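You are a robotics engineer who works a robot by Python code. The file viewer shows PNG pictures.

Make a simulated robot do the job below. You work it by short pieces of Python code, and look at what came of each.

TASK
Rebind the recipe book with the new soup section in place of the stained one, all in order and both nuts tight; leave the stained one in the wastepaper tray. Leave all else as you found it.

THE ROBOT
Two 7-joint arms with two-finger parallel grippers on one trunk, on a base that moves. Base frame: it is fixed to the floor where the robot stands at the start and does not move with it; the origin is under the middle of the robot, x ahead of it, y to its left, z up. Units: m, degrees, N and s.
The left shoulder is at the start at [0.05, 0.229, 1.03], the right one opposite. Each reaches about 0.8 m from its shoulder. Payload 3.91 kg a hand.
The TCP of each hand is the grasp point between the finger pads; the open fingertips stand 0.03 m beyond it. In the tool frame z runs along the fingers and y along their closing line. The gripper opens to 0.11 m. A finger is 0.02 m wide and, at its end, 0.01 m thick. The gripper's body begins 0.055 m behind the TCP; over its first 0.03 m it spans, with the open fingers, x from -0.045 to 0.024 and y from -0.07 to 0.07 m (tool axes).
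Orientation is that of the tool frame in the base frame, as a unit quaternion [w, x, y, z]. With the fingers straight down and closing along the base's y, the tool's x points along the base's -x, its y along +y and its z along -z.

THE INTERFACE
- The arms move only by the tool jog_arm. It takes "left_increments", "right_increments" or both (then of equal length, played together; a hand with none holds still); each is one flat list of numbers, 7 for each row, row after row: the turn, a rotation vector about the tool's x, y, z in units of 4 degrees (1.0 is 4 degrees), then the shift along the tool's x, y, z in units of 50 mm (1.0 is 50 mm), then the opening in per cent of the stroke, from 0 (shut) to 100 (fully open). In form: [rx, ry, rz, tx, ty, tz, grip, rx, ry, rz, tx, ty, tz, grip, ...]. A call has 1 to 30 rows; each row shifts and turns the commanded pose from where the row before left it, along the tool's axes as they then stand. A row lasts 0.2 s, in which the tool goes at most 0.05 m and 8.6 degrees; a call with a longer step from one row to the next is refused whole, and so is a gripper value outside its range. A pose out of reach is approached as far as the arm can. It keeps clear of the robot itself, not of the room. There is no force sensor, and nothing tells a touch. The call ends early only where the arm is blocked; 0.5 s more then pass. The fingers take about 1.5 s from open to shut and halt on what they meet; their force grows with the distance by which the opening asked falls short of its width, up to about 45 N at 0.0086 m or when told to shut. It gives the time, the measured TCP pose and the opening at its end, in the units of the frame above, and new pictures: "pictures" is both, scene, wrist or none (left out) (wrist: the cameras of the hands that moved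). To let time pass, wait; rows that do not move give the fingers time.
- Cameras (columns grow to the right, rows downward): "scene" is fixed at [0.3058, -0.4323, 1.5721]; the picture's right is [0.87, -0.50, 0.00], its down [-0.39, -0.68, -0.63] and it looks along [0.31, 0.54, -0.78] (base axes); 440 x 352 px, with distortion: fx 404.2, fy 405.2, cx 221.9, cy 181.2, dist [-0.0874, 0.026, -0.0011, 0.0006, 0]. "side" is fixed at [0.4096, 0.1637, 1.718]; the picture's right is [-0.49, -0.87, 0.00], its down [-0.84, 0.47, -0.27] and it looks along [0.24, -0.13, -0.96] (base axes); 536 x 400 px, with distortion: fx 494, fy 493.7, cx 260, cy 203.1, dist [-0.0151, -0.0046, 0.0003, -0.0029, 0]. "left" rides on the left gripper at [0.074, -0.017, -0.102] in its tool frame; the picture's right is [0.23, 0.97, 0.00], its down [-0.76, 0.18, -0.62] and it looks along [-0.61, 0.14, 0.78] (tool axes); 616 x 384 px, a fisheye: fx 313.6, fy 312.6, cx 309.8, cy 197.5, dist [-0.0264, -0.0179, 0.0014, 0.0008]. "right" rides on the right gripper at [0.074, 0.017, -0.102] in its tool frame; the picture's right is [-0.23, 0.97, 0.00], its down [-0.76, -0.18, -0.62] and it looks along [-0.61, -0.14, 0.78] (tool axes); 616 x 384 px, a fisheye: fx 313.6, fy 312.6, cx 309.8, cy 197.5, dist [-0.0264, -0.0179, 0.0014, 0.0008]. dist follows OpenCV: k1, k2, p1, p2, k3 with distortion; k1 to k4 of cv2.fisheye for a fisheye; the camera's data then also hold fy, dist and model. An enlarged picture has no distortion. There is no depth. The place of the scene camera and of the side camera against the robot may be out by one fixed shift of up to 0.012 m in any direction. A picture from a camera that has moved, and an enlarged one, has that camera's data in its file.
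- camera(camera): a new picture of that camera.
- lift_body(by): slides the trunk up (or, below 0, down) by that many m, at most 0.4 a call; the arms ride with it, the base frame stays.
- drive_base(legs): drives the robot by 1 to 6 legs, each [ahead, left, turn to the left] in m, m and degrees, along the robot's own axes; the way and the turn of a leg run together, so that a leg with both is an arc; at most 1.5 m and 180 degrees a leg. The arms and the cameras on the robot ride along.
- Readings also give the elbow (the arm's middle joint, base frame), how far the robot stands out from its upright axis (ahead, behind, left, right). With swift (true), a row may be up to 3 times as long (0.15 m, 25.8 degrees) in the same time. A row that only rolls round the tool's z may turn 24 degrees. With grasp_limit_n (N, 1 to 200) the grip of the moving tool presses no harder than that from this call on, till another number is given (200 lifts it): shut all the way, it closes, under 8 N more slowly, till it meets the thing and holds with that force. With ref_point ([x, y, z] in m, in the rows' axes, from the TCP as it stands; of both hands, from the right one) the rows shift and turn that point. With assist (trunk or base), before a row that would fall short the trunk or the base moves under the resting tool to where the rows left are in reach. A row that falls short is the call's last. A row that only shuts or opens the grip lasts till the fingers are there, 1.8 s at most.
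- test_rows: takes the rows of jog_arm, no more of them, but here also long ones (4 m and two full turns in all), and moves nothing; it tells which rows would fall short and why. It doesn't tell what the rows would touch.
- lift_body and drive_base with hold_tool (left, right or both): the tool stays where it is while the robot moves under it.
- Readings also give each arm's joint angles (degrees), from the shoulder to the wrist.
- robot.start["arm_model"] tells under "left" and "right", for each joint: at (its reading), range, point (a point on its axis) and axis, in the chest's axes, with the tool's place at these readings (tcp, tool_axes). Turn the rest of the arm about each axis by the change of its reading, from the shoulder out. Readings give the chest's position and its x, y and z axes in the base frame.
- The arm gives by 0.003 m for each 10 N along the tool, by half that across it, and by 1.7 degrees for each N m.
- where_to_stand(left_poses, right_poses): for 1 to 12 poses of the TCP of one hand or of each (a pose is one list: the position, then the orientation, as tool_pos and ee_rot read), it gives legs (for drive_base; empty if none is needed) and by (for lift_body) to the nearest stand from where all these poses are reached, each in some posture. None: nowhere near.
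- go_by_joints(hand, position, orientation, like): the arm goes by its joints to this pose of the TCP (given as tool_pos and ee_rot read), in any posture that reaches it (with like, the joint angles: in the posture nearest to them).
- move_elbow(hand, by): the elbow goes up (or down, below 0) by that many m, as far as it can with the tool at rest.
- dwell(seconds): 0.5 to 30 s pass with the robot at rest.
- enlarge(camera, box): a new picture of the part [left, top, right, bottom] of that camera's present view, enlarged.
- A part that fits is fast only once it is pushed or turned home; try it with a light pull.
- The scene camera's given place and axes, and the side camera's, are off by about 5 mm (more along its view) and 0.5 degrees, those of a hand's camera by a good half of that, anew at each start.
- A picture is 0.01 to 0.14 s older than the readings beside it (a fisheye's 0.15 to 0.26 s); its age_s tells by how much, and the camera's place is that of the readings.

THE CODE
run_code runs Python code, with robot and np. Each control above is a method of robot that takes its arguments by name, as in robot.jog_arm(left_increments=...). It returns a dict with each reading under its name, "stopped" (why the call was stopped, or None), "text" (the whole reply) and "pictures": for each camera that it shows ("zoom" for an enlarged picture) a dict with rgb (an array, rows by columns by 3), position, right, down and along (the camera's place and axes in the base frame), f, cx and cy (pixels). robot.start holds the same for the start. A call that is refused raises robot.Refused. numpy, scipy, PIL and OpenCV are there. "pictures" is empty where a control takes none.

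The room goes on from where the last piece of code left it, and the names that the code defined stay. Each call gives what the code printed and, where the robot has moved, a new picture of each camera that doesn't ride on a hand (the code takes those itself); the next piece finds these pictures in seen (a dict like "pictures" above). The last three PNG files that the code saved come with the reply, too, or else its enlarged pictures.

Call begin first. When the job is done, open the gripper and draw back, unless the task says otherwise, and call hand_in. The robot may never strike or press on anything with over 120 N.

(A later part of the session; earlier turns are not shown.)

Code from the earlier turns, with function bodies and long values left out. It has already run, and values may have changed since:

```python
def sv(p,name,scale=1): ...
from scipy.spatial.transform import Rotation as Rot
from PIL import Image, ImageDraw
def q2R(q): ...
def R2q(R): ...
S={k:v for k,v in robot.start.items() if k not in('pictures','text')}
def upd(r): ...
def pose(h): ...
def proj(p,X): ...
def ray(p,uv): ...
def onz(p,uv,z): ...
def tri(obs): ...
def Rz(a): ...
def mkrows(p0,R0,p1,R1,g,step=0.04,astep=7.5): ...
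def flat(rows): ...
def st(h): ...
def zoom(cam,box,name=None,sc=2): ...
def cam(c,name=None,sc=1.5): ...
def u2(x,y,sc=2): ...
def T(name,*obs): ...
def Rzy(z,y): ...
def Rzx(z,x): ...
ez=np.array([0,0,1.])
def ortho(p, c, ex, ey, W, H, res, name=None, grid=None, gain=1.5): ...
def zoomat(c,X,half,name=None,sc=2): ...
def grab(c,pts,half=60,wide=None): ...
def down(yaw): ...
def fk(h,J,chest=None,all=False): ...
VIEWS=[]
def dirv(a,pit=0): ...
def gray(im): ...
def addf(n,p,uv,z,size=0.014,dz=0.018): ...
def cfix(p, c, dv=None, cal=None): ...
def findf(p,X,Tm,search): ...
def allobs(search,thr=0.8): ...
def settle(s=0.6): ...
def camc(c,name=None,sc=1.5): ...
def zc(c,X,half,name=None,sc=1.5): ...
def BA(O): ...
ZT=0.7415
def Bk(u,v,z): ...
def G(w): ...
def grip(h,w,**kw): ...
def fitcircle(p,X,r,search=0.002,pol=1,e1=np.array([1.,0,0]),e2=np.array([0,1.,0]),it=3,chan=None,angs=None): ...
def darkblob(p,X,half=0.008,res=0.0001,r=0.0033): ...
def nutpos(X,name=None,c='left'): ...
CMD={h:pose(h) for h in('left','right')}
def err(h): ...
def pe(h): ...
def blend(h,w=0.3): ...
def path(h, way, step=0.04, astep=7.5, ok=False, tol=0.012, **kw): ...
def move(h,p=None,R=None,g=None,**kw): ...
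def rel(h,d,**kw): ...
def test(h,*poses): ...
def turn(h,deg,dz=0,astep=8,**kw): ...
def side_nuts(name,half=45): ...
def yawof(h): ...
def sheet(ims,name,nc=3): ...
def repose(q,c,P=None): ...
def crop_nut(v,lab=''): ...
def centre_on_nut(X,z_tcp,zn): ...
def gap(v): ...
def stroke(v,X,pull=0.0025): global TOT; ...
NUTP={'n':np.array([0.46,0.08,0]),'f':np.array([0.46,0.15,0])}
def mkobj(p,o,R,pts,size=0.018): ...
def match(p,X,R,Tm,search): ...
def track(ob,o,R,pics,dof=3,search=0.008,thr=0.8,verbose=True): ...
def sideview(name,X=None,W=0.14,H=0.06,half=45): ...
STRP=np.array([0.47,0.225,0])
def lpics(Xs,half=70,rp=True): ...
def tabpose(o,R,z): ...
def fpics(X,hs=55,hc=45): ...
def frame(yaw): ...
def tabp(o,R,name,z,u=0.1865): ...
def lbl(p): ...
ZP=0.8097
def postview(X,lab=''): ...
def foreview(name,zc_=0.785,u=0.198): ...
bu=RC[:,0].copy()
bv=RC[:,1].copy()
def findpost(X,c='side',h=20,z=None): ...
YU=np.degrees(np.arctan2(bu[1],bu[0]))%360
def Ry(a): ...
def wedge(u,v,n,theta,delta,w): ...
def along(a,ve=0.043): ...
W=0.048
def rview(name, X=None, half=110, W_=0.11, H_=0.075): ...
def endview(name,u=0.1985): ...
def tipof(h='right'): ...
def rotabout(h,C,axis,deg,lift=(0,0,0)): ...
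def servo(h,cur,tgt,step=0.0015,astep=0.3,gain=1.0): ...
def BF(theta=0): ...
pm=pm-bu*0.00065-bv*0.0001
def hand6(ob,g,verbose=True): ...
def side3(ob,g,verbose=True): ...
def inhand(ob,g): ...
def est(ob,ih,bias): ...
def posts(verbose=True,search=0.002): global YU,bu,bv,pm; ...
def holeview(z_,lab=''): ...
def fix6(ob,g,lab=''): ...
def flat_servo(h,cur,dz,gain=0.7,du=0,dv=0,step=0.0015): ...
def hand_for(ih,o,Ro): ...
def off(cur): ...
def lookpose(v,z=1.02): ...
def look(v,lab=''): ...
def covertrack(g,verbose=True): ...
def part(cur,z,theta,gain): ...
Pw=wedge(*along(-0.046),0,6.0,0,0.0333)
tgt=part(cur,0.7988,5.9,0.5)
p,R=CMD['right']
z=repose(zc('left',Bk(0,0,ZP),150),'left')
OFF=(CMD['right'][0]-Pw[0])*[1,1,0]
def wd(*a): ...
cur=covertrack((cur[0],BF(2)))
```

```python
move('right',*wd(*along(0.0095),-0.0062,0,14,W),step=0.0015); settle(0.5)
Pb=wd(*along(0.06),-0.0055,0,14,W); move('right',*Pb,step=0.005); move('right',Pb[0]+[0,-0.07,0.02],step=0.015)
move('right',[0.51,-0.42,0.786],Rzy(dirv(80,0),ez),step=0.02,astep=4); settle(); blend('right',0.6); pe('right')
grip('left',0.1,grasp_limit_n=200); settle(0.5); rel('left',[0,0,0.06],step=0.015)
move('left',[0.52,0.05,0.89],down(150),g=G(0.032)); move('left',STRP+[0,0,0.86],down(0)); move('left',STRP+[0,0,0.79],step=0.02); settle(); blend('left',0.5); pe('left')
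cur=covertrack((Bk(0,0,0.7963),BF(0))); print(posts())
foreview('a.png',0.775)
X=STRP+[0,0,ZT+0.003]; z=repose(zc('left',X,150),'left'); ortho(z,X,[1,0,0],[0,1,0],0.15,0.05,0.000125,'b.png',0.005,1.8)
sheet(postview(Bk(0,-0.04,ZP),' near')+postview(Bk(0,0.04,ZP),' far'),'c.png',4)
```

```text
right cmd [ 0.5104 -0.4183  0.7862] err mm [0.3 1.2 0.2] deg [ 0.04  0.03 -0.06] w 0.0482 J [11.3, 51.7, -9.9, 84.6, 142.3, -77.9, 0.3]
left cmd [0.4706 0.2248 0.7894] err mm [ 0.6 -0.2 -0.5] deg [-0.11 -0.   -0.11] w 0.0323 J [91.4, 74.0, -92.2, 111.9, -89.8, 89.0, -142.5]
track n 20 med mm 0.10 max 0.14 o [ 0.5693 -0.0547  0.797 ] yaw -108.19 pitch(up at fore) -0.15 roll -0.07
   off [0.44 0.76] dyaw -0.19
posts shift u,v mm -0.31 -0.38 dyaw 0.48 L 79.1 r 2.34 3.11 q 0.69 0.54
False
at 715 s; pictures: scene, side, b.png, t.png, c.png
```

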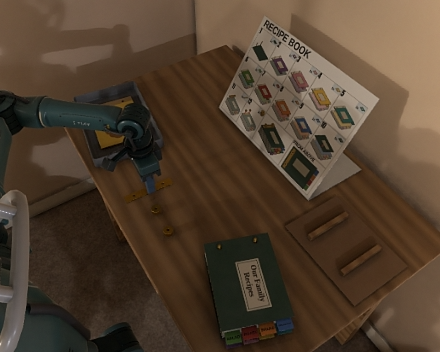

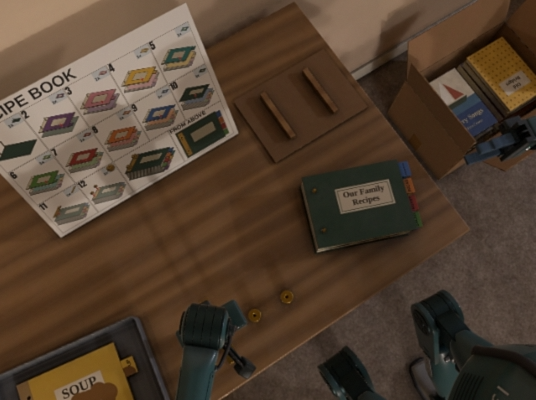

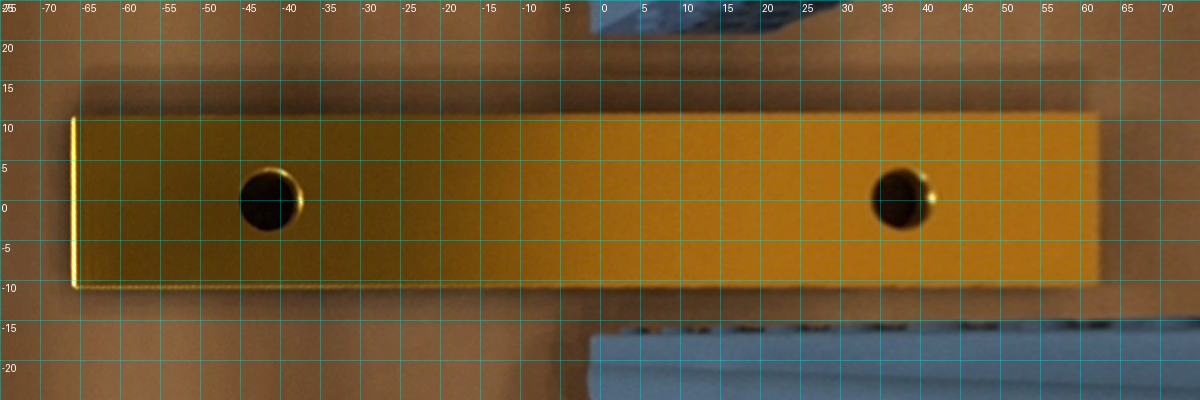

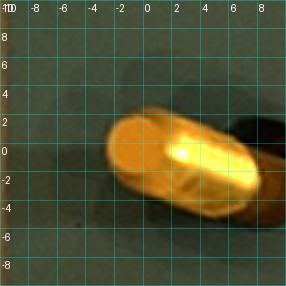

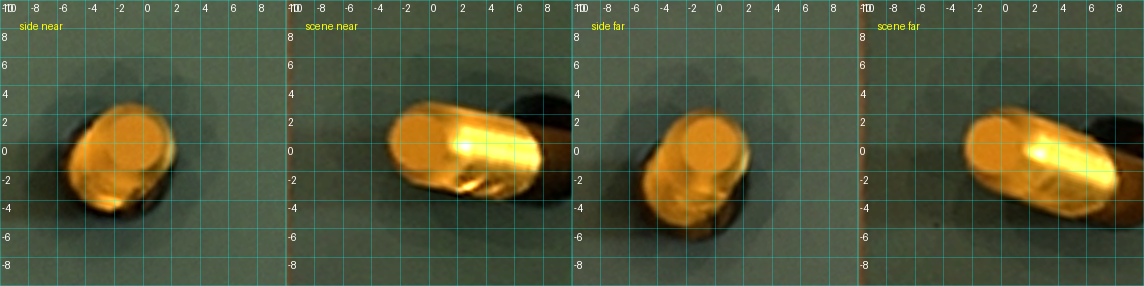

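```python
pm=pm-bu*0.00055-bv*0.00005
move('left',[0.468,0.2251,0.776],down(0.1),step=0.005); move('left',[0.468,0.2251,0.7703],step=0.0015); settle(); pe('left')
grip('left',0,grasp_limit_n=20); settle(); rel('left',[0,0,0.012],step=0.002); settle(); pe('left')
assert S['left_width']>0.019
rel('left',[0,0,0.08],step=0.015); move('left',Bk(0.018,0,0.862),down(YU+90),step=0.02); move('left',Bk(0.018,0,0.846),step=0.005); settle(); blend('left',0.5); pe('left')
p,R=CMD['left']; z=repose(zc('left',Bk(0.01,0,0.812),150),'left')
ortho(z,Bk(0.009,0,ZP),bv,-bu,0.14,0.05,0.000125,'a.png',0.005,1.8)
sideview('b.png',Bk(0,0,0.812),0.14,0.04)
def strip_holes():
    p,R=CMD['left']; out=[]
    for s in(1,-1):
        X=p+R@[s*0.04,0,0.0275]; z=repose(zc('left',X,45),'left'); Xc,r,q=fitcircle(z,X,0.0039,0.002,pol=0,e1=R[:,0],e2=R[:,1]); out.append(Xc); print('hole',R.T@(Xc-p)*1000,round(r*1000,2),q)
    return out
def post_left(v):
    X=Bk(0,v,ZP-0.0014); z=repose(zc('left',X,40),'left'); d=X-z['position']; a0=np.degrees(np.arctan2(d[1],d[0]))
    Xc,r,q=fitcircle(z,X,0.0029,0.002,pol=-1,angs=np.arange(a0-90,a0+91,5.)); print('post',((Xc-pm)@bu*1000).round(2),((Xc-pm)@bv*1000).round(2),round(r*1000,2),q); return Xc
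HS=strip_holes(); PL=[post_left(-0.04),post_left(0.04)]
```

```text
left cmd [0.468  0.2251 0.7703] err mm [ 1.1 -0.4 -2.1] deg [-0.23 -0.    0.13] w 0.0323 J [89.1, 74.4, -93.2, 112.3, -91.6, 86.2, -141.9]
left cmd [0.468  0.2251 0.7823] err mm [ 2.3  0.2 -0.7] deg [-0.23 -0.    0.24] w 0.0214 J [90.2, 74.5, -92.1, 112.5, -90.6, 88.1, -141.8]
left cmd [ 0.5641 -0.0712  0.8458] err mm [ 0.8 -0.5 -0.2] deg [ 0.05 -0.07  0.03] w 0.0214 J [96.1, 20.1, -88.4, 83.7, -84.9, 94.3, -134.2]
hole [38.3931  2.0641 27.5   ] 3.85 0.7
hole [-41.7226   0.8008  27.5   ] 4.72 0.3
post -1.5 -40.76 2.96 1.0
post -1.45 39.08 2.85 0.6486486486486487
at 729 s; pictures: scene, side, a.png, b.png
```

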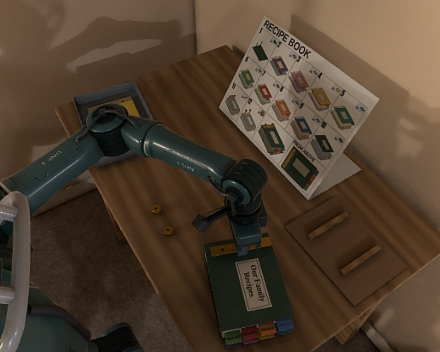

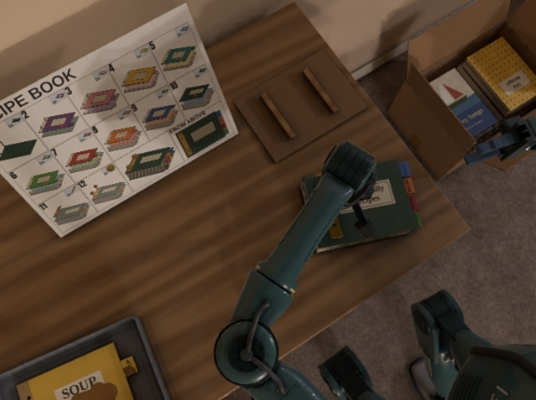

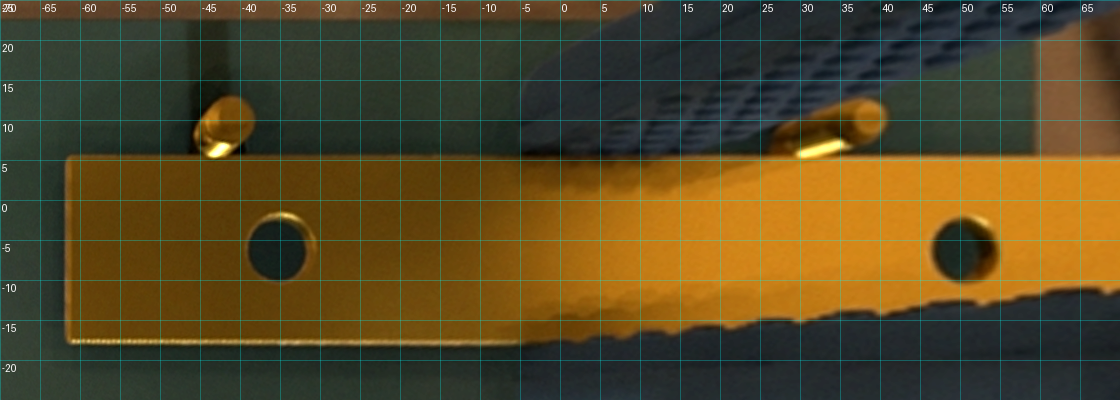

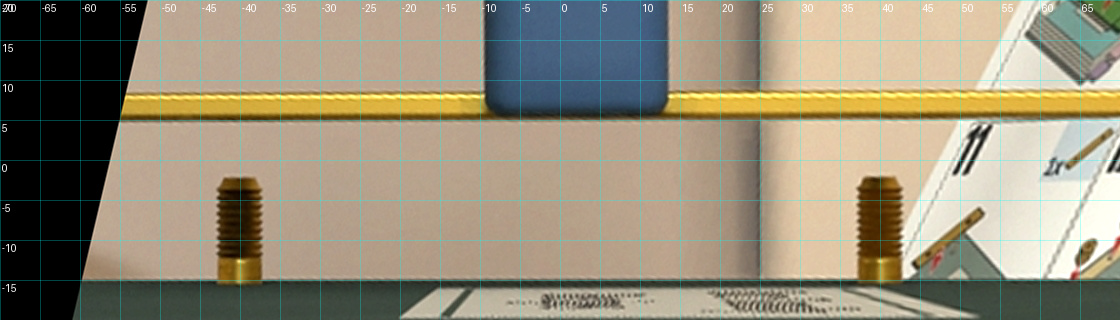

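```python
move('left',Bk(0.0005,-0.0022,0.8458),step=0.005); rel('left',[0,0,-0.0055],step=0.002); settle()
def stripview(name,z_=ZP):
    ims=[]
    for v in(-0.04,0.04):
        X=Bk(0,v,z_); z=repose(zc('left',X,35),'left'); ortho(z,X,bv,-bu,0.026,0.026,0.00006,'/tmp/t.png',0.002,1.8); ims.append(np.asarray(Image.open('/tmp/t.png').convert('RGB')))
    sheet(ims,name,2)
stripview('a.png'); sideview('b.png',Bk(0,0,0.812),0.14,0.04);
```

```text
at 731 s; pictures: scene, side, t.png, a.png, b.png
```

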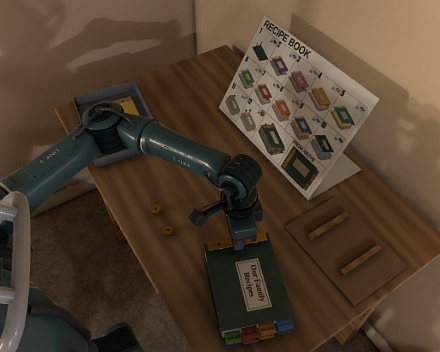

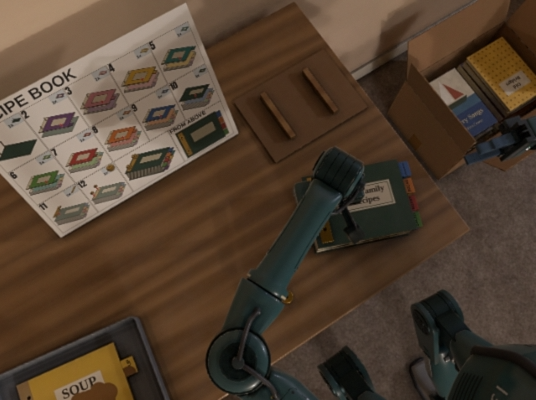

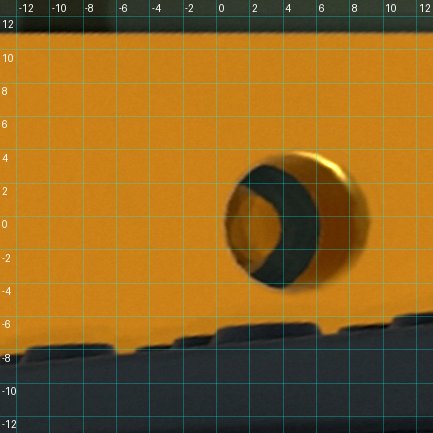

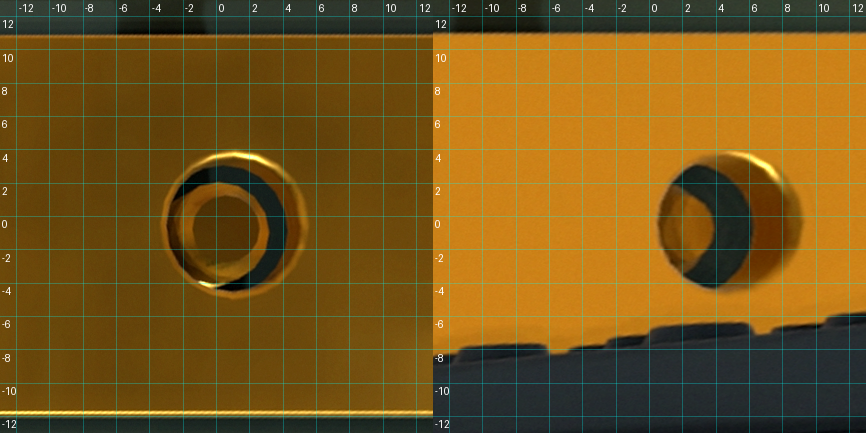

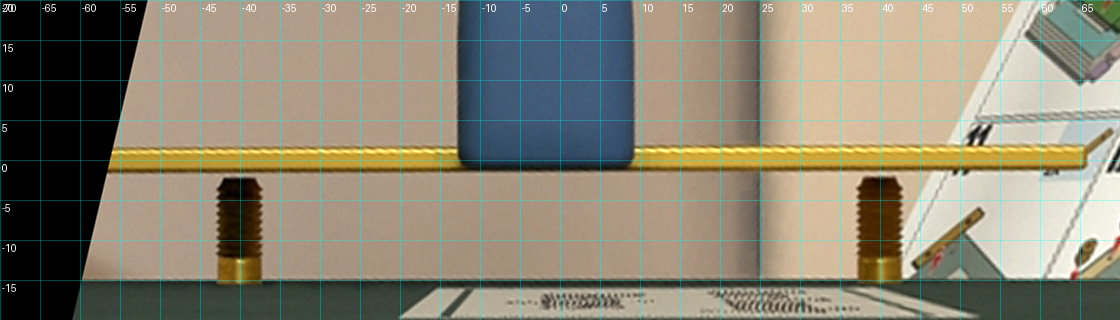

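```python
rel('left',[0,0,-0.006],step=0.001); settle(0.5); sideview('a.png',Bk(0,0,0.812),0.14,0.04)
rel('left',[0,0,-0.0078],step=0.001); settle(0.5); pe('left'); grip('left',0.031,grasp_limit_n=200); settle(0.5); rel('left',[0,0,0.02],step=0.004); settle(0.5); sideview('b.png',Bk(0,0,0.812),0.14,0.04)
def pick_nut(key,yaw):
    X=NUTP[key]; move('left',X+[0,0,0.87],down(yaw),g=G(0.04)); move('left',X+[0,0,0.80],step=0.02); settle(); blend('left',0.5)
    Xn,r,q=nutpos(X+[0,0,ZT+0.018]); p,R=pose('left'); d=(Xn-p)*[1,1,0]; print(d*1000,r,q)
    move('left',CMD['left'][0]+d-[0,0,0.0245],step=0.006); settle(); Xn,r,q=nutpos(X+[0,0,ZT+0.018]); p,R=pose('left'); d=(Xn-p)*[1,1,0]; print(d*1000,r,q); pe('left')
    if 0.0006<np.linalg.norm(d)<0.003: rel('left',d)
    grip('left',0); settle(0.5); rel('left',[0,0,0.02],step=0.005); rel('left',[0,0,0.085],step=0.02); settle(0.5); print('w',S['left_width'])
def nut_in_hand():
    p,R=pose('left'); z=zc('left',p+R@[0,0,0.016],60)
    Xc,r,q=fitcircle(z,p+R@[0,0,0.016],0.0033,0.002,e1=R[:,0],e2=R[:,1]); l=R.T@(Xc-p); print('nut in hand',(l*1000).round(2),round(r*1000,2),q); return l
rel('left',[0,0,0.03]); pick_nut('f',70); NH=nut_in_hand(); cam('left','c.png',1);
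```

```text
left cmd [ 0.5666 -0.0533  0.8265] err mm [-0.5 -0.7  0.2] deg [ 0.05 -0.07  0.03] w 0.0214 J [94.1, 23.0, -89.3, 85.6, -86.6, 92.6, -135.3]
[ 0.3266 -1.0134 -0.    ] 0.0033048848203443854 0.9833333333333333
[ 1.2147  0.1567 -0.    ] 0.003302811872924201 0.8333333333333334
left cmd [0.4598 0.1499 0.7759] err mm [-1.4  0.3 -0.3] deg [-0.03 -0.16 -0.05] w 0.0404 J [90.2, 66.3, -93.7, 119.0, -91.7, 86.7, -57.4]
w 0.0222
nut in hand [-0.58  2.08 16.  ] 3.29 0.9333333333333333
at 751 s; pictures: scene, side, a.png, b.png, c.png
```

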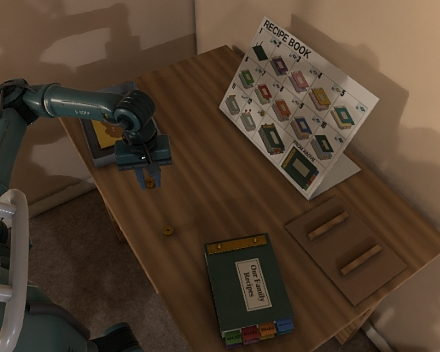

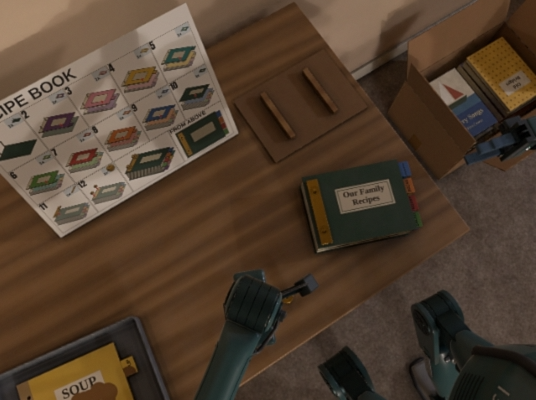

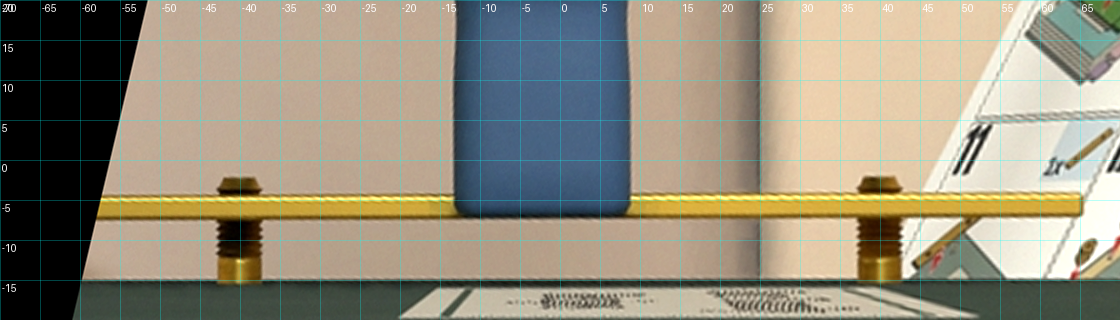

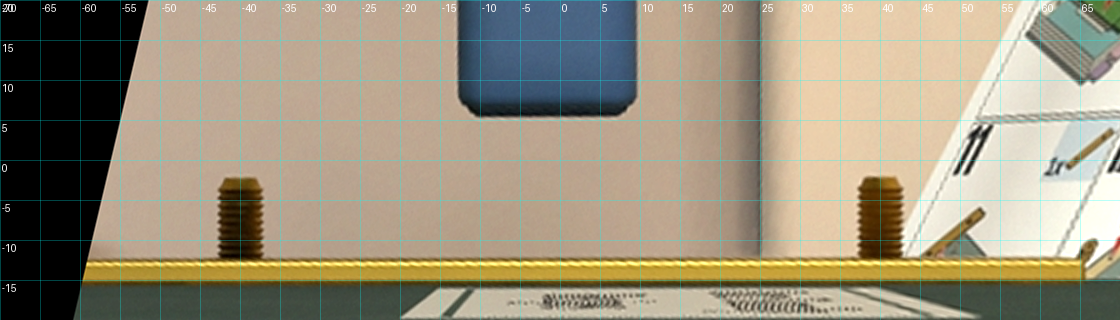

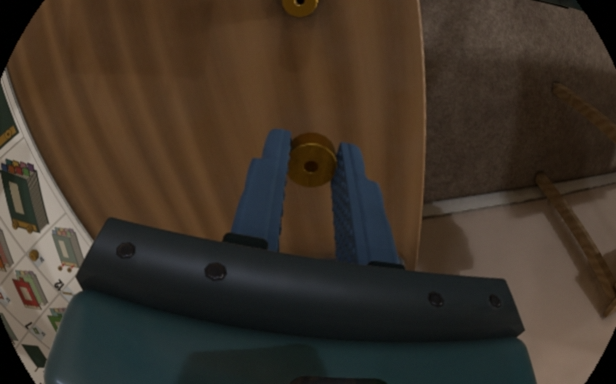

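```python
def nutpose(X,zbot,yaw,NH):
    R=down(yaw); c=np.array([X[0],X[1],zbot]); return c-R@[NH[0],NH[1],0.034],R
def post_tip_left(v):
    X=Bk(0,v,ZP); z=repose(zc('left',X,40),'left'); ortho(z,X,bv,-bu,0.03,0.03,0.000075,'/tmp/t.png',0.002,1.8); return np.asarray(Image.open('/tmp/t.png').convert('RGB'))
def crop_nut(v,lab='',zc_=0.812):
    z=repose(zc('right',Bk(0,v,0.81),30),'right'); im=ortho(z,Bk(0,v,zc_),bv,ez,0.05,0.05,0.000125,'/tmp/t.png',0.005,1.8)
    I=Image.open('/tmp/t.png').convert('RGB'); ImageDraw.Draw(I).text((20,20),lab,fill=(255,255,0)); return np.asarray(I)
YN=YU-90; XP=Bk(0,0.0399,0)
move('left',*nutpose(XP,0.85,YN,NH)); move('left',*nutpose(XP,0.829,YN,NH),step=0.005); settle(); blend('left',0.5); move('left',*nutpose(XP,0.829,YN,NH)); settle(0.5); pe('left'); NH=nut_in_hand()
sheet([post_tip_left(0.0399),crop_nut(0.0399,'',0.818)],'a.png',2)
```

```text
left cmd [ 0.608  -0.0641  0.863 ] err mm [ 0.8 -0.8 -0.2] deg [-0.02  0.58  0.17] w 0.0222 J [99.8, 15.8, -93.3, 69.9, -80.5, 93.0, 36.1]
nut in hand [ 0.32  0.93 16.  ] 3.29 1.0
at 757 s; pictures: scene, side, t.png, a.png
```

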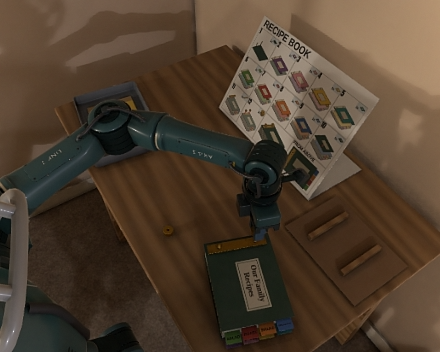

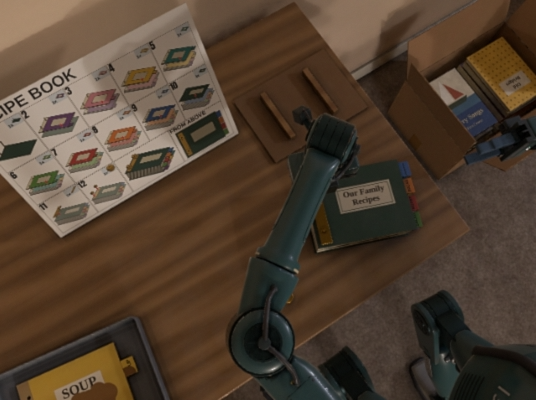

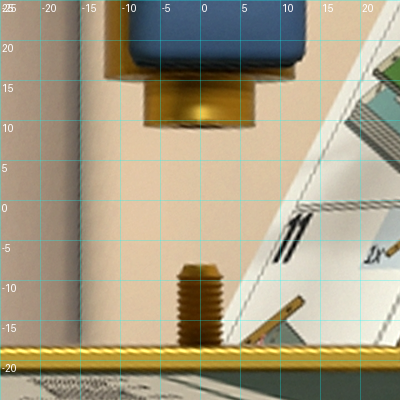

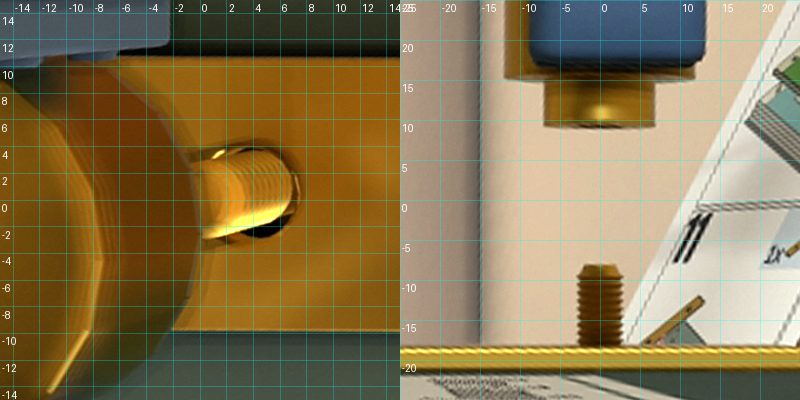

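```python
CT={}
for h in('left','right'):
    ps_=[];rs_=[]
    for v in VIEWS:
        if v['cam']==h:
            p,R=v['pose']; f=v['full']; ps_.append(R.T@(f['position']-p)); rs_.append(R.T@np.stack([f['right'],f['down'],f['along']],1))
    ps_=np.array(ps_); Rm=Rot.from_matrix(np.array(rs_)).mean(); CT[h]=(np.median(ps_,0),Rm.as_matrix())
    print(h,np.median(ps_,0)*1000,ps_.std(0)*1000,np.degrees((Rot.from_matrix(np.array(rs_))*Rm.inv()).magnitude()).round(2))
for k in range(2):
    r=robot.camera(camera='left'); f=r['pictures']['left']; p,R=pose('left'); print(R.T@(f['position']-p)*1000,[k for k in r.keys()][:6])
def pinned(c,X,half,name=None):
    p,R=CMD[c]
    def setp(raw):
        q=dict(raw); B=R@CT[c][1]; q['position']=p+R@CT[c][0]; q['right'],q['down'],q['along']=B[:,0],B[:,1],B[:,2]; return cfix(q,c)
    f=setp(cam(c)); uv=proj(f,X)[0]; x=np.clip(uv[0],half,616-half); y=np.clip(uv[1],half,384-half)
    raw=zoom(c,[x-half,y-half,x+half,y+half],name,1.5)
    return setp(raw)
def nut_in_hand(zt=0.016):
    p,R=CMD['left']; z=pinned('left',p+R@[0,0,zt],60)
    Xc,r,q=fitcircle(z,p+R@[0,0.001,zt],0.0033,0.002,e1=R[:,0],e2=R[:,1]); l=R.T@(Xc-p); print('nut in hand',(l*1000).round(2),round(r*1000,2),q); return l
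NH=nut_in_hand(); NH=nut_in_hand(0.0185)
```

```text
left [  73.8141  -17.4004 -103.1078] [1.0621 0.991  0.9351] [0.1  0.08 0.05 0.15 0.17 0.12 0.13 0.17 0.17 0.07 0.16 0.11 0.16 0.08]
right [  72.2447   17.38   -102.6184] [0.9215 1.2507 0.6958] [0.19 0.13 0.05 0.1  0.25 0.06 0.05 0.16 0.08 0.16 0.15 0.15 0.14]
[  73.2927  -16.283  -102.664 ] ['stopped', 'text', 'taken', 'pictures']
[  73.2927  -16.283  -102.664 ] ['stopped', 'text', 'taken', 'pictures']
nut in hand [ 0.43  0.28 16.  ] 3.31 1.0
nut in hand [-1.18  0.66 18.5 ] 3.38 1.0
at 757 s; pictures: 1519_zoom.png, 1521_zoom.png
```

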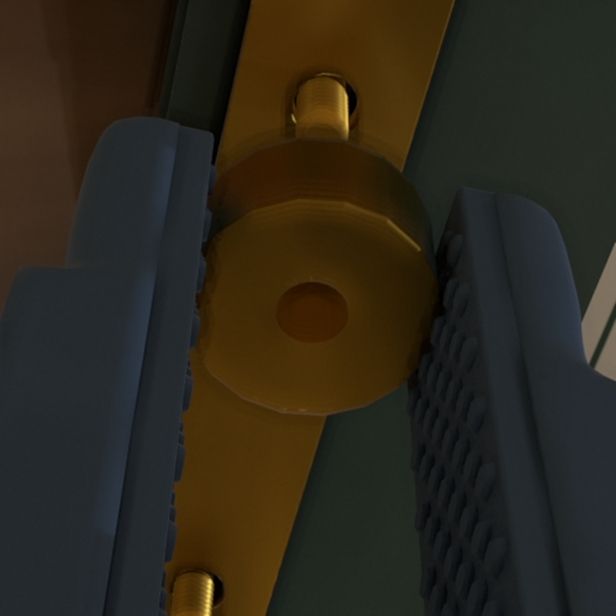

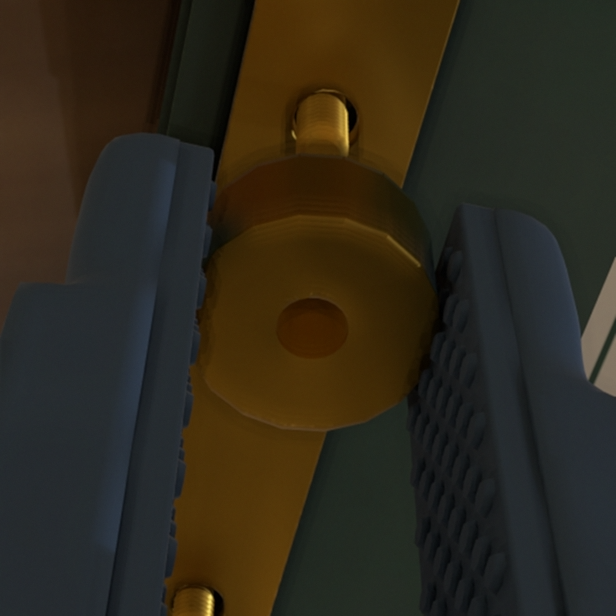

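```python
def post_tip_left(v):
    X=Bk(0,v,ZP); z=pinned('left',X,40); ortho(z,X,bv,-bu,0.03,0.03,0.000075,'/tmp/t.png',0.002,1.8); return np.asarray(Image.open('/tmp/t.png').convert('RGB'))
def crop_nut(v,lab='',zc_=0.812):
    z=pinned('right',Bk(0,v,0.81),30); im=ortho(z,Bk(0,v,zc_),bv,ez,0.05,0.05,0.000125,'/tmp/t.png',0.005,1.8)
    I=Image.open('/tmp/t.png').convert('RGB'); ImageDraw.Draw(I).text((20,20),lab,fill=(255,255,0)); return np.asarray(I)
NH=nut_in_hand(0.018); p,R=CMD['left']; c=p+R@NH; print('nut u,v',(c-pm)@bu*1000,(c-pm)@bv*1000)
sheet([post_tip_left(0.0399),crop_nut(0.0399,'',0.818)],'a.png',2)
```

```text
nut in hand [-0.89  0.63 18.  ] 3.36 1.0
nut u,v -1.449820945661313 39.59763367886475
at 757 s; pictures: t.png, a.png
```

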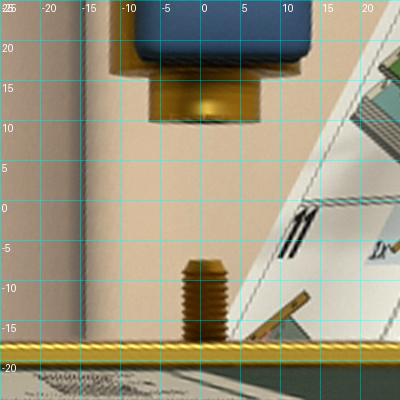

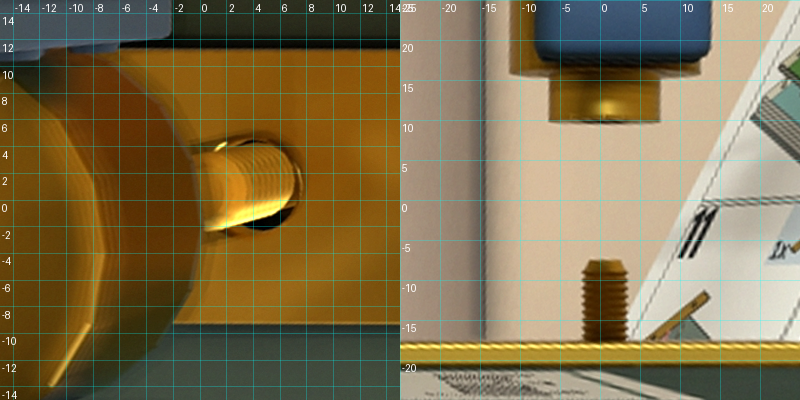

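```python
rel('left',bu*0.001-ez*0.0155,step=0.004); settle(); ims=[crop_nut(0.0399,'hover')]
rel('left',[0,0,-0.0045],step=0.001); settle(0.5); ims.append(crop_nut(0.0399,'-4.5'))
rel('left',[0,0,-0.0045],step=0.001); settle(0.5); ims.append(crop_nut(0.0399,'-9')); pe('left'); sheet(ims,'a.png',3)
```

```text
left cmd [ 0.6077 -0.065   0.8385] err mm [-0.2 -0.8 -0. ] deg [0.09 0.57 0.17] w 0.0222 J [97.6, 16.1, -94.3, 70.9, -82.0, 90.7, 36.6]
at 762 s; pictures: scene, side, t.png, a.png
```

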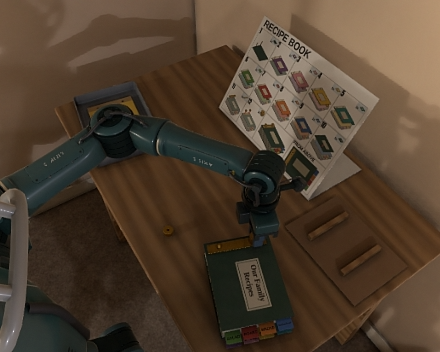

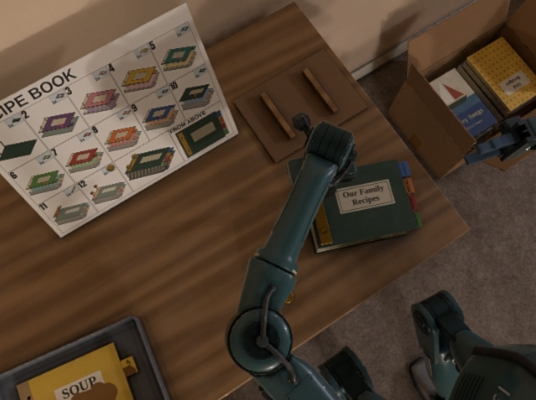

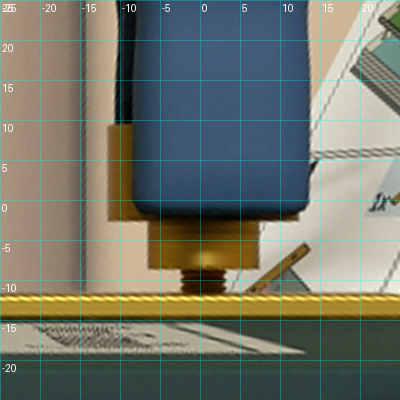

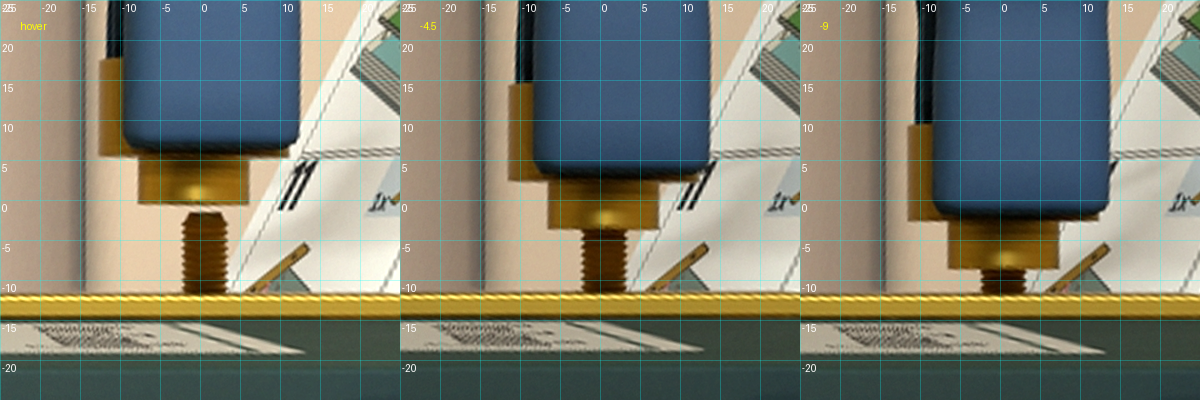

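```python
def turnc(deg,dz,NH,astep=10,**kw):
    p,R=CMD['left']; c=p+R@[NH[0],NH[1],0]; n=int(np.ceil(abs(deg)/astep))
    return path('left',[(c+Rz(deg*(i+1)/n)@(p-c)+ez*dz*(i+1)/n,Rz(deg*(i+1)/n)@R,None) for i in range(n)],astep=astep+0.01,**kw)
def gapmm(v):
    z=pinned('right',Bk(0,v,0.81),30); res=0.000125
    im=ortho(z,Bk(0,v,0.812),bv,ez,0.05,0.05,res).astype(float)
    return im
def centre2(v,zn,ztcp):
    settle(0.5); p,R=CMD['left']; X=Bk(0,v,zn); z=pinned('left',X,55); X1=darkblob(z,X,half=0.005); Xc,r,q=fitcircle(z,X1,0.0033,0.0012)
    Xo,ro,qo=fitcircle(z,Xc,0.0119,0.001,pol=0)
    d=(Xc-p)*[1,1,0]-R[:,1]*0.0004; print('  nut offset',(d*1000).round(1),'r',round(r*1000,2),q)
    if np.linalg.norm(d)>0.003 or q<0.7: raise RuntimeError('nut not where expected')
    move('left',np.r_[(p+d*0.8)[:2],ztcp])
NHt=np.array([NH[0],NH[1]-0.0004,0])
rel('left',[0,0,-0.0008]); turnc(-187,-0.0005,NHt,astep=7); settle(0.5); ims=[crop_nut(0.0399,'187')]; TOT=187
grip('left',0.034); turn('left',280,astep=22); settle(0.5); ims.append(crop_nut(0.0399,'open'))
zn=0.8203-TOT/360*0.001
centre2(0.0399,zn,zn+0.0155); grip('left',0); settle(0.5); ims.append(crop_nut(0.0399,'shut'))
turnc(-280,-0.0009,[0,0]); TOT+=280; grip('left',0.034); turn('left',280,astep=22); settle(0.5); ims.append(crop_nut(0.0399,'%d'%TOT)); pe('left')
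sheet(ims,'a.png',2)
```

```text
nut offset [ 1.  -0.9 -0. ] r 3.36 0.9833333333333333
left cmd [ 0.6067 -0.0655  0.8344] err mm [-0.3 -0.2  1.2] deg [-0.07  0.09 -0.27] w 0.0346 J [96.0, 16.5, -93.4, 71.8, -83.8, 90.2, 129.9]
at 785 s; pictures: scene, side, t.png, a.png
```

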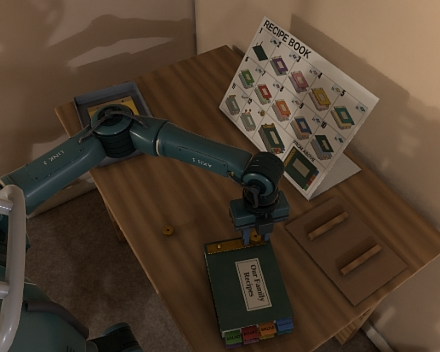

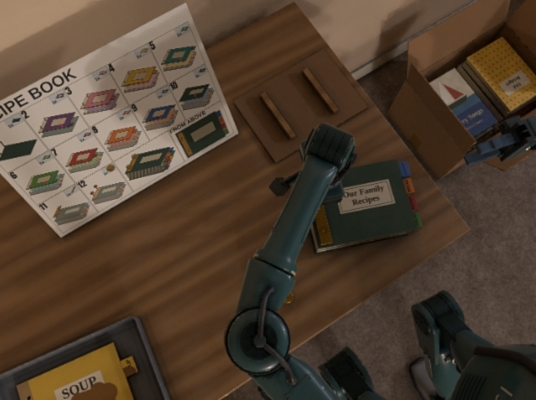

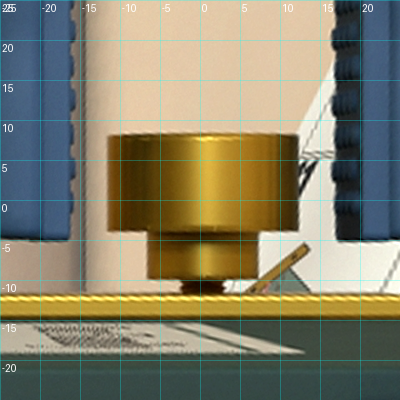

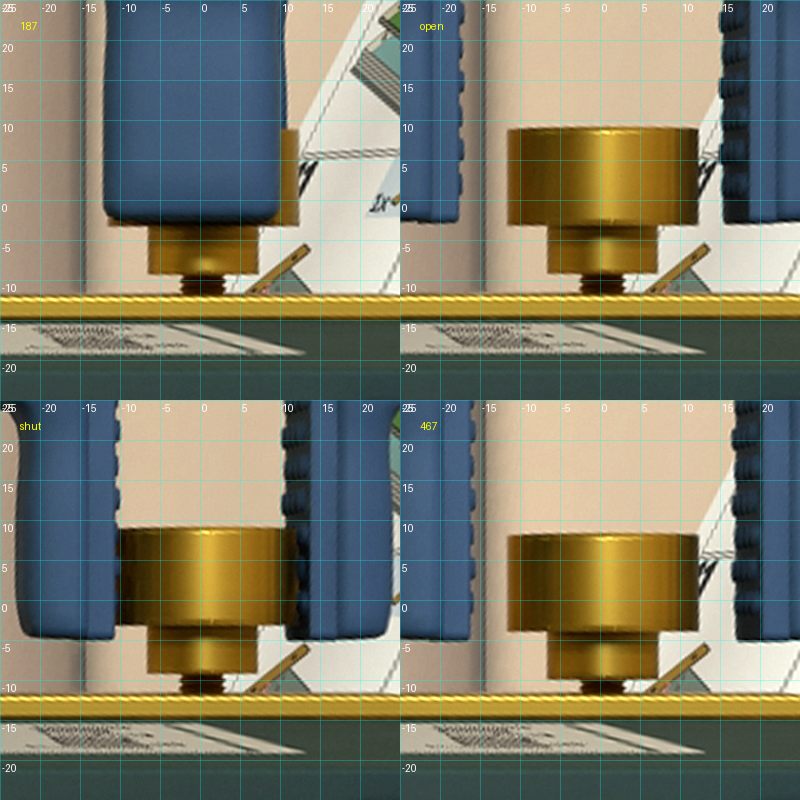

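```python
ims=[]
for k in range(2):
    zn=0.8203-TOT/360*0.001
    centre2(0.0399,zn,zn+0.0155); grip('left',0); turnc(-280,-0.0009,[0,0]); TOT+=280; settle(0.5); print(err('left')[1]); grip('left',0.034); turn('left',280,astep=22); settle(0.5); ims.append(crop_nut(0.0399,'%d'%TOT))
TOTF=TOT
rel('left',[0,0,0.05],step=0.015); turn('left',-180,astep=22)
def pick_nut(key,yaw):
    X=NUTP[key]; move('left',X+[0,0,0.88],down(yaw),g=G(0.04)); move('left',X+[0,0,0.80],step=0.02); settle(); blend('left',0.5)
    def f():
        Xg=X+[0,0,ZT+0.018]; z=pinned('left',Xg,55); Xn,r,q=fitcircle(z,darkblob(z,Xg,0.005),0.0033,0.0012); p,R=CMD['left']; d=(Xn-p)*[1,1,0]; print(d*1000,r,q); return d
    d=f(); assert np.linalg.norm(d)<0.004
    move('left',np.r_[(CMD['left'][0]+d)[:2],0.7745],step=0.006); settle(); d=f(); pe('left')
    grip('left',0); settle(0.5); rel('left',[0,0,0.02],step=0.005); rel('left',[0,0,0.085],step=0.02); settle(0.5); print('w',S['left_width'])
pick_nut('n',70); NH=nut_in_hand(0.017)
XP=Bk(0,-0.0399,0)
move('left',*nutpose(XP,0.85,YN,NH)); move('left',*nutpose(XP,0.831,YN,NH),step=0.005); settle(); pe('left'); NH=nut_in_hand(0.017)
p,R=CMD['left']; c=p+R@NH; print('nut u,v',(c-pm)@bu*1000,(c-pm)@bv*1000)
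sheet(ims+[post_tip_left(-0.0399),crop_nut(-0.0399,'',0.818)],'a.png',2)
```

```text
nut offset [-0.1  0.6 -0. ] r 3.35 1.0
[ 0.0496  0.2238 -0.0698]
  nut offset [ 0.2  1.  -0. ] r 3.33 0.9333333333333333
[0.3231 0.398  0.0421]
[-1.0405 -2.1433 -0.    ] 0.0032321968298200613 1.0
[ 0.6379  0.4711 -0.    ] 0.0032261488517066244 0.9166666666666666
left cmd [0.4593 0.0782 0.7745] err mm [-0.8 -0.8  3.2] deg [0.03 0.16 0.02] w 0.0406 J [86.7, 54.2, -89.8, 119.3, -92.7, 89.1, -44.9]
w 0.0224
nut in hand [-1.85  0.41 17.  ] 3.25 0.9
left cmd [ 0.5328 -0.0414  0.865 ] err mm [1.6 0.1 2.4] deg [-0.19  0.26 -0.3 ] w 0.0224 J [99.8, 27.6, -89.6, 94.0, -80.6, 94.2, 48.5]
nut in hand [-1.97  0.42 17.  ] 3.3 1.0
nut u,v 0.006282324998099644 -40.012645039862655
at 828 s; pictures: scene, side, t.png, a.png
```

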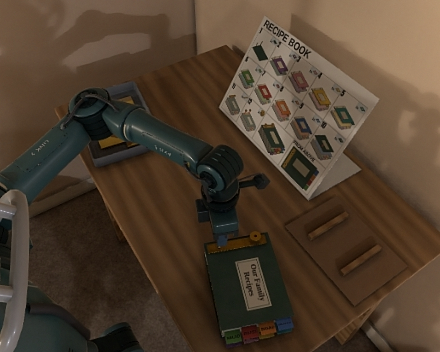

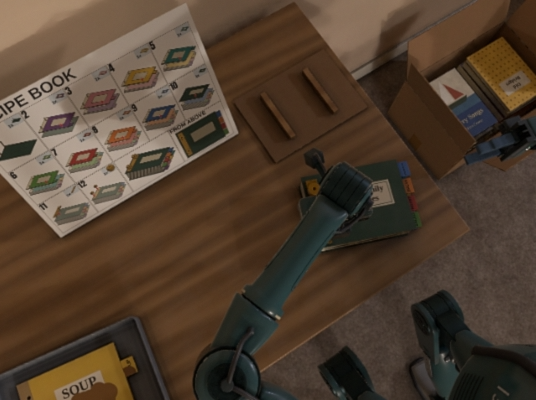

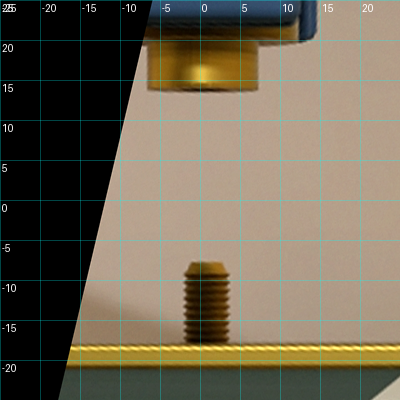

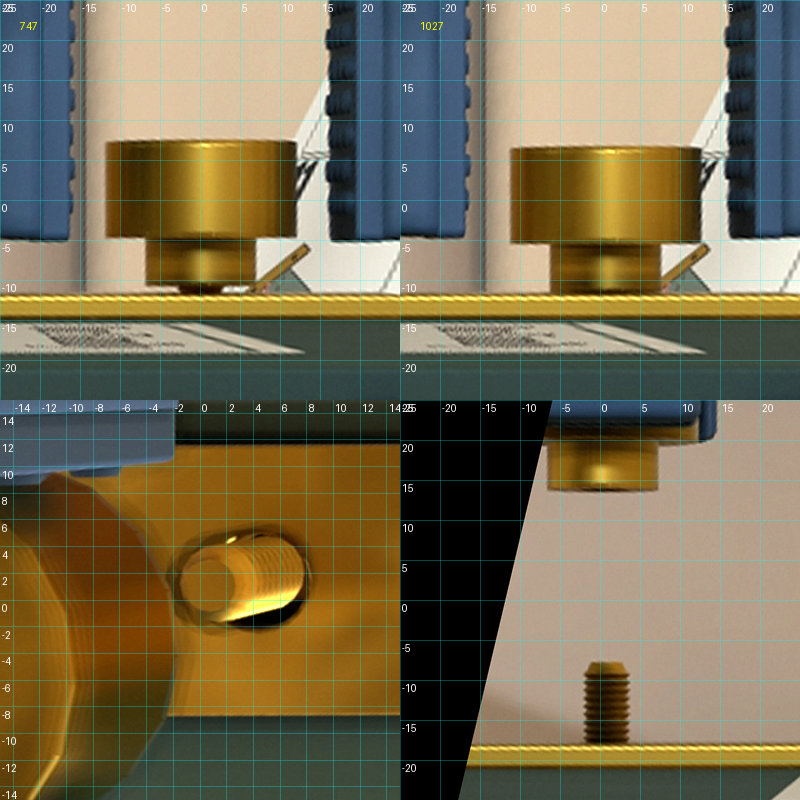

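```python
rel('left',-bu*0.0011+bv*0.0005-ez*0.0195,step=0.004); settle(); ims=[crop_nut(-0.0399,'hover')]
rel('left',[0,0,-0.004],step=0.001); settle(0.5); ims.append(crop_nut(-0.0399,'-4'))
rel('left',[0,0,-0.0045],step=0.001); settle(0.5); ims.append(crop_nut(-0.0399,'-8.5')); pe('left'); sheet(ims,'a.png',3)
```

```text
left cmd [ 0.5336 -0.0405  0.837 ] err mm [0.6 0.4 1.3] deg [-0.19  0.26 -0.3 ] w 0.0224 J [97.1, 28.0, -91.1, 95.0, -83.2, 91.6, 48.7]
at 833 s; pictures: scene, side, t.png, a.png
```

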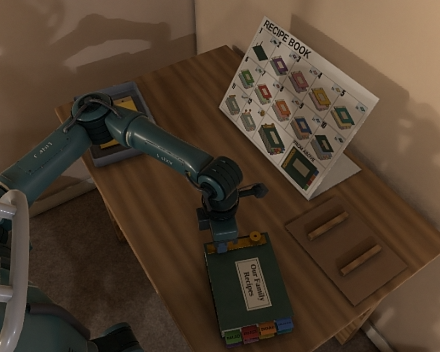

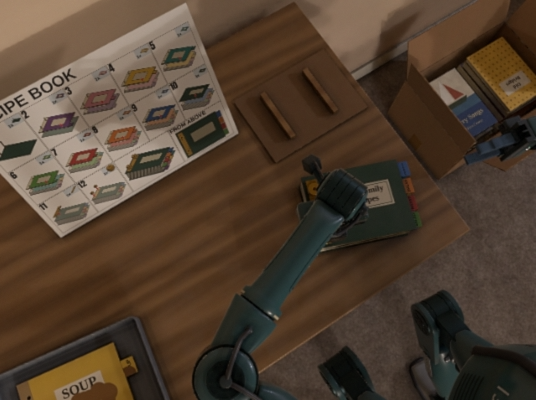

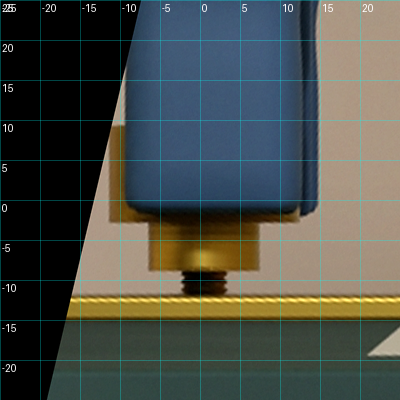

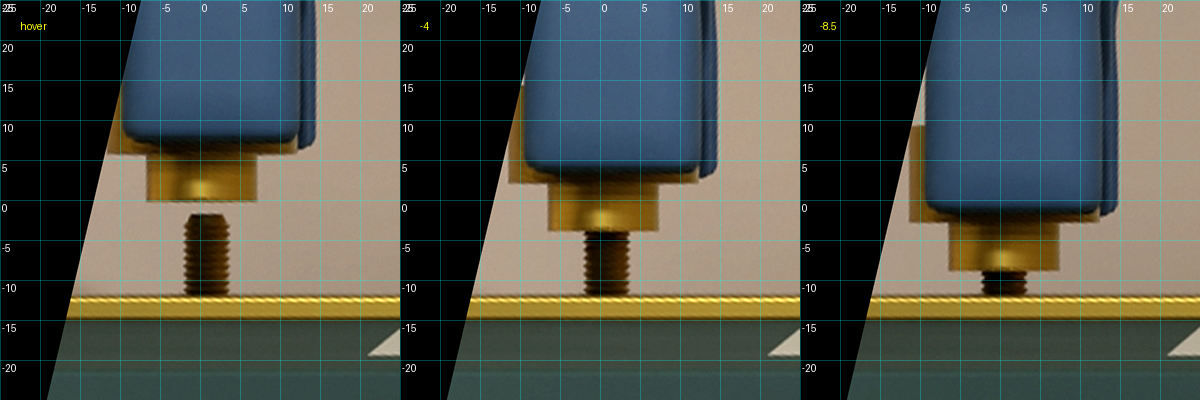

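```python
NH=nut_in_hand(0.019); NHt=np.array([NH[0],NH[1]-0.0004,0])
rel('left',[0,0,-0.0008]); turnc(-187,-0.0005,NHt,astep=7); settle(0.5); TOT=187
grip('left',0.034); turn('left',280,astep=22); settle(0.5); ims=[crop_nut(-0.0399,'187')]
for k in range(3):
    zn=0.8203-TOT/360*0.001
    if k==0: blend('left',0.6)
    centre2(-0.0399,zn,zn+0.0155); grip('left',0); turnc(-280,-0.0009,[0,0]); TOT+=280; settle(0.5); print(err('left')); grip('left',0.034); turn('left',280,astep=22); settle(0.5); ims.append(crop_nut(-0.0399,'%d'%TOT))
TOTN=TOT
sheet(ims,'a.png',2)
```

```text
nut in hand [-0.66  1.39 19.  ] 4.8 0.25
  nut offset [ 2.3  0.6 -0. ] r 3.33 1.0
(array([-0.3677, -1.7788,  1.0194]), array([ 0.1258,  0.2787, -0.144 ]))
  nut offset [-0.1  0.8 -0. ] r 3.31 1.0
(array([1.0202, 0.3455, 1.5972]), array([0.0759, 0.0551, 0.1913]))
  nut offset [ 1.4  2.  -0. ] r 3.26 1.0
(array([ 0.0647, -0.2929,  3.375 ]), array([ 0.0758,  0.0552, -0.0323]))
at 881 s; pictures: scene, side, t.png, a.png
```

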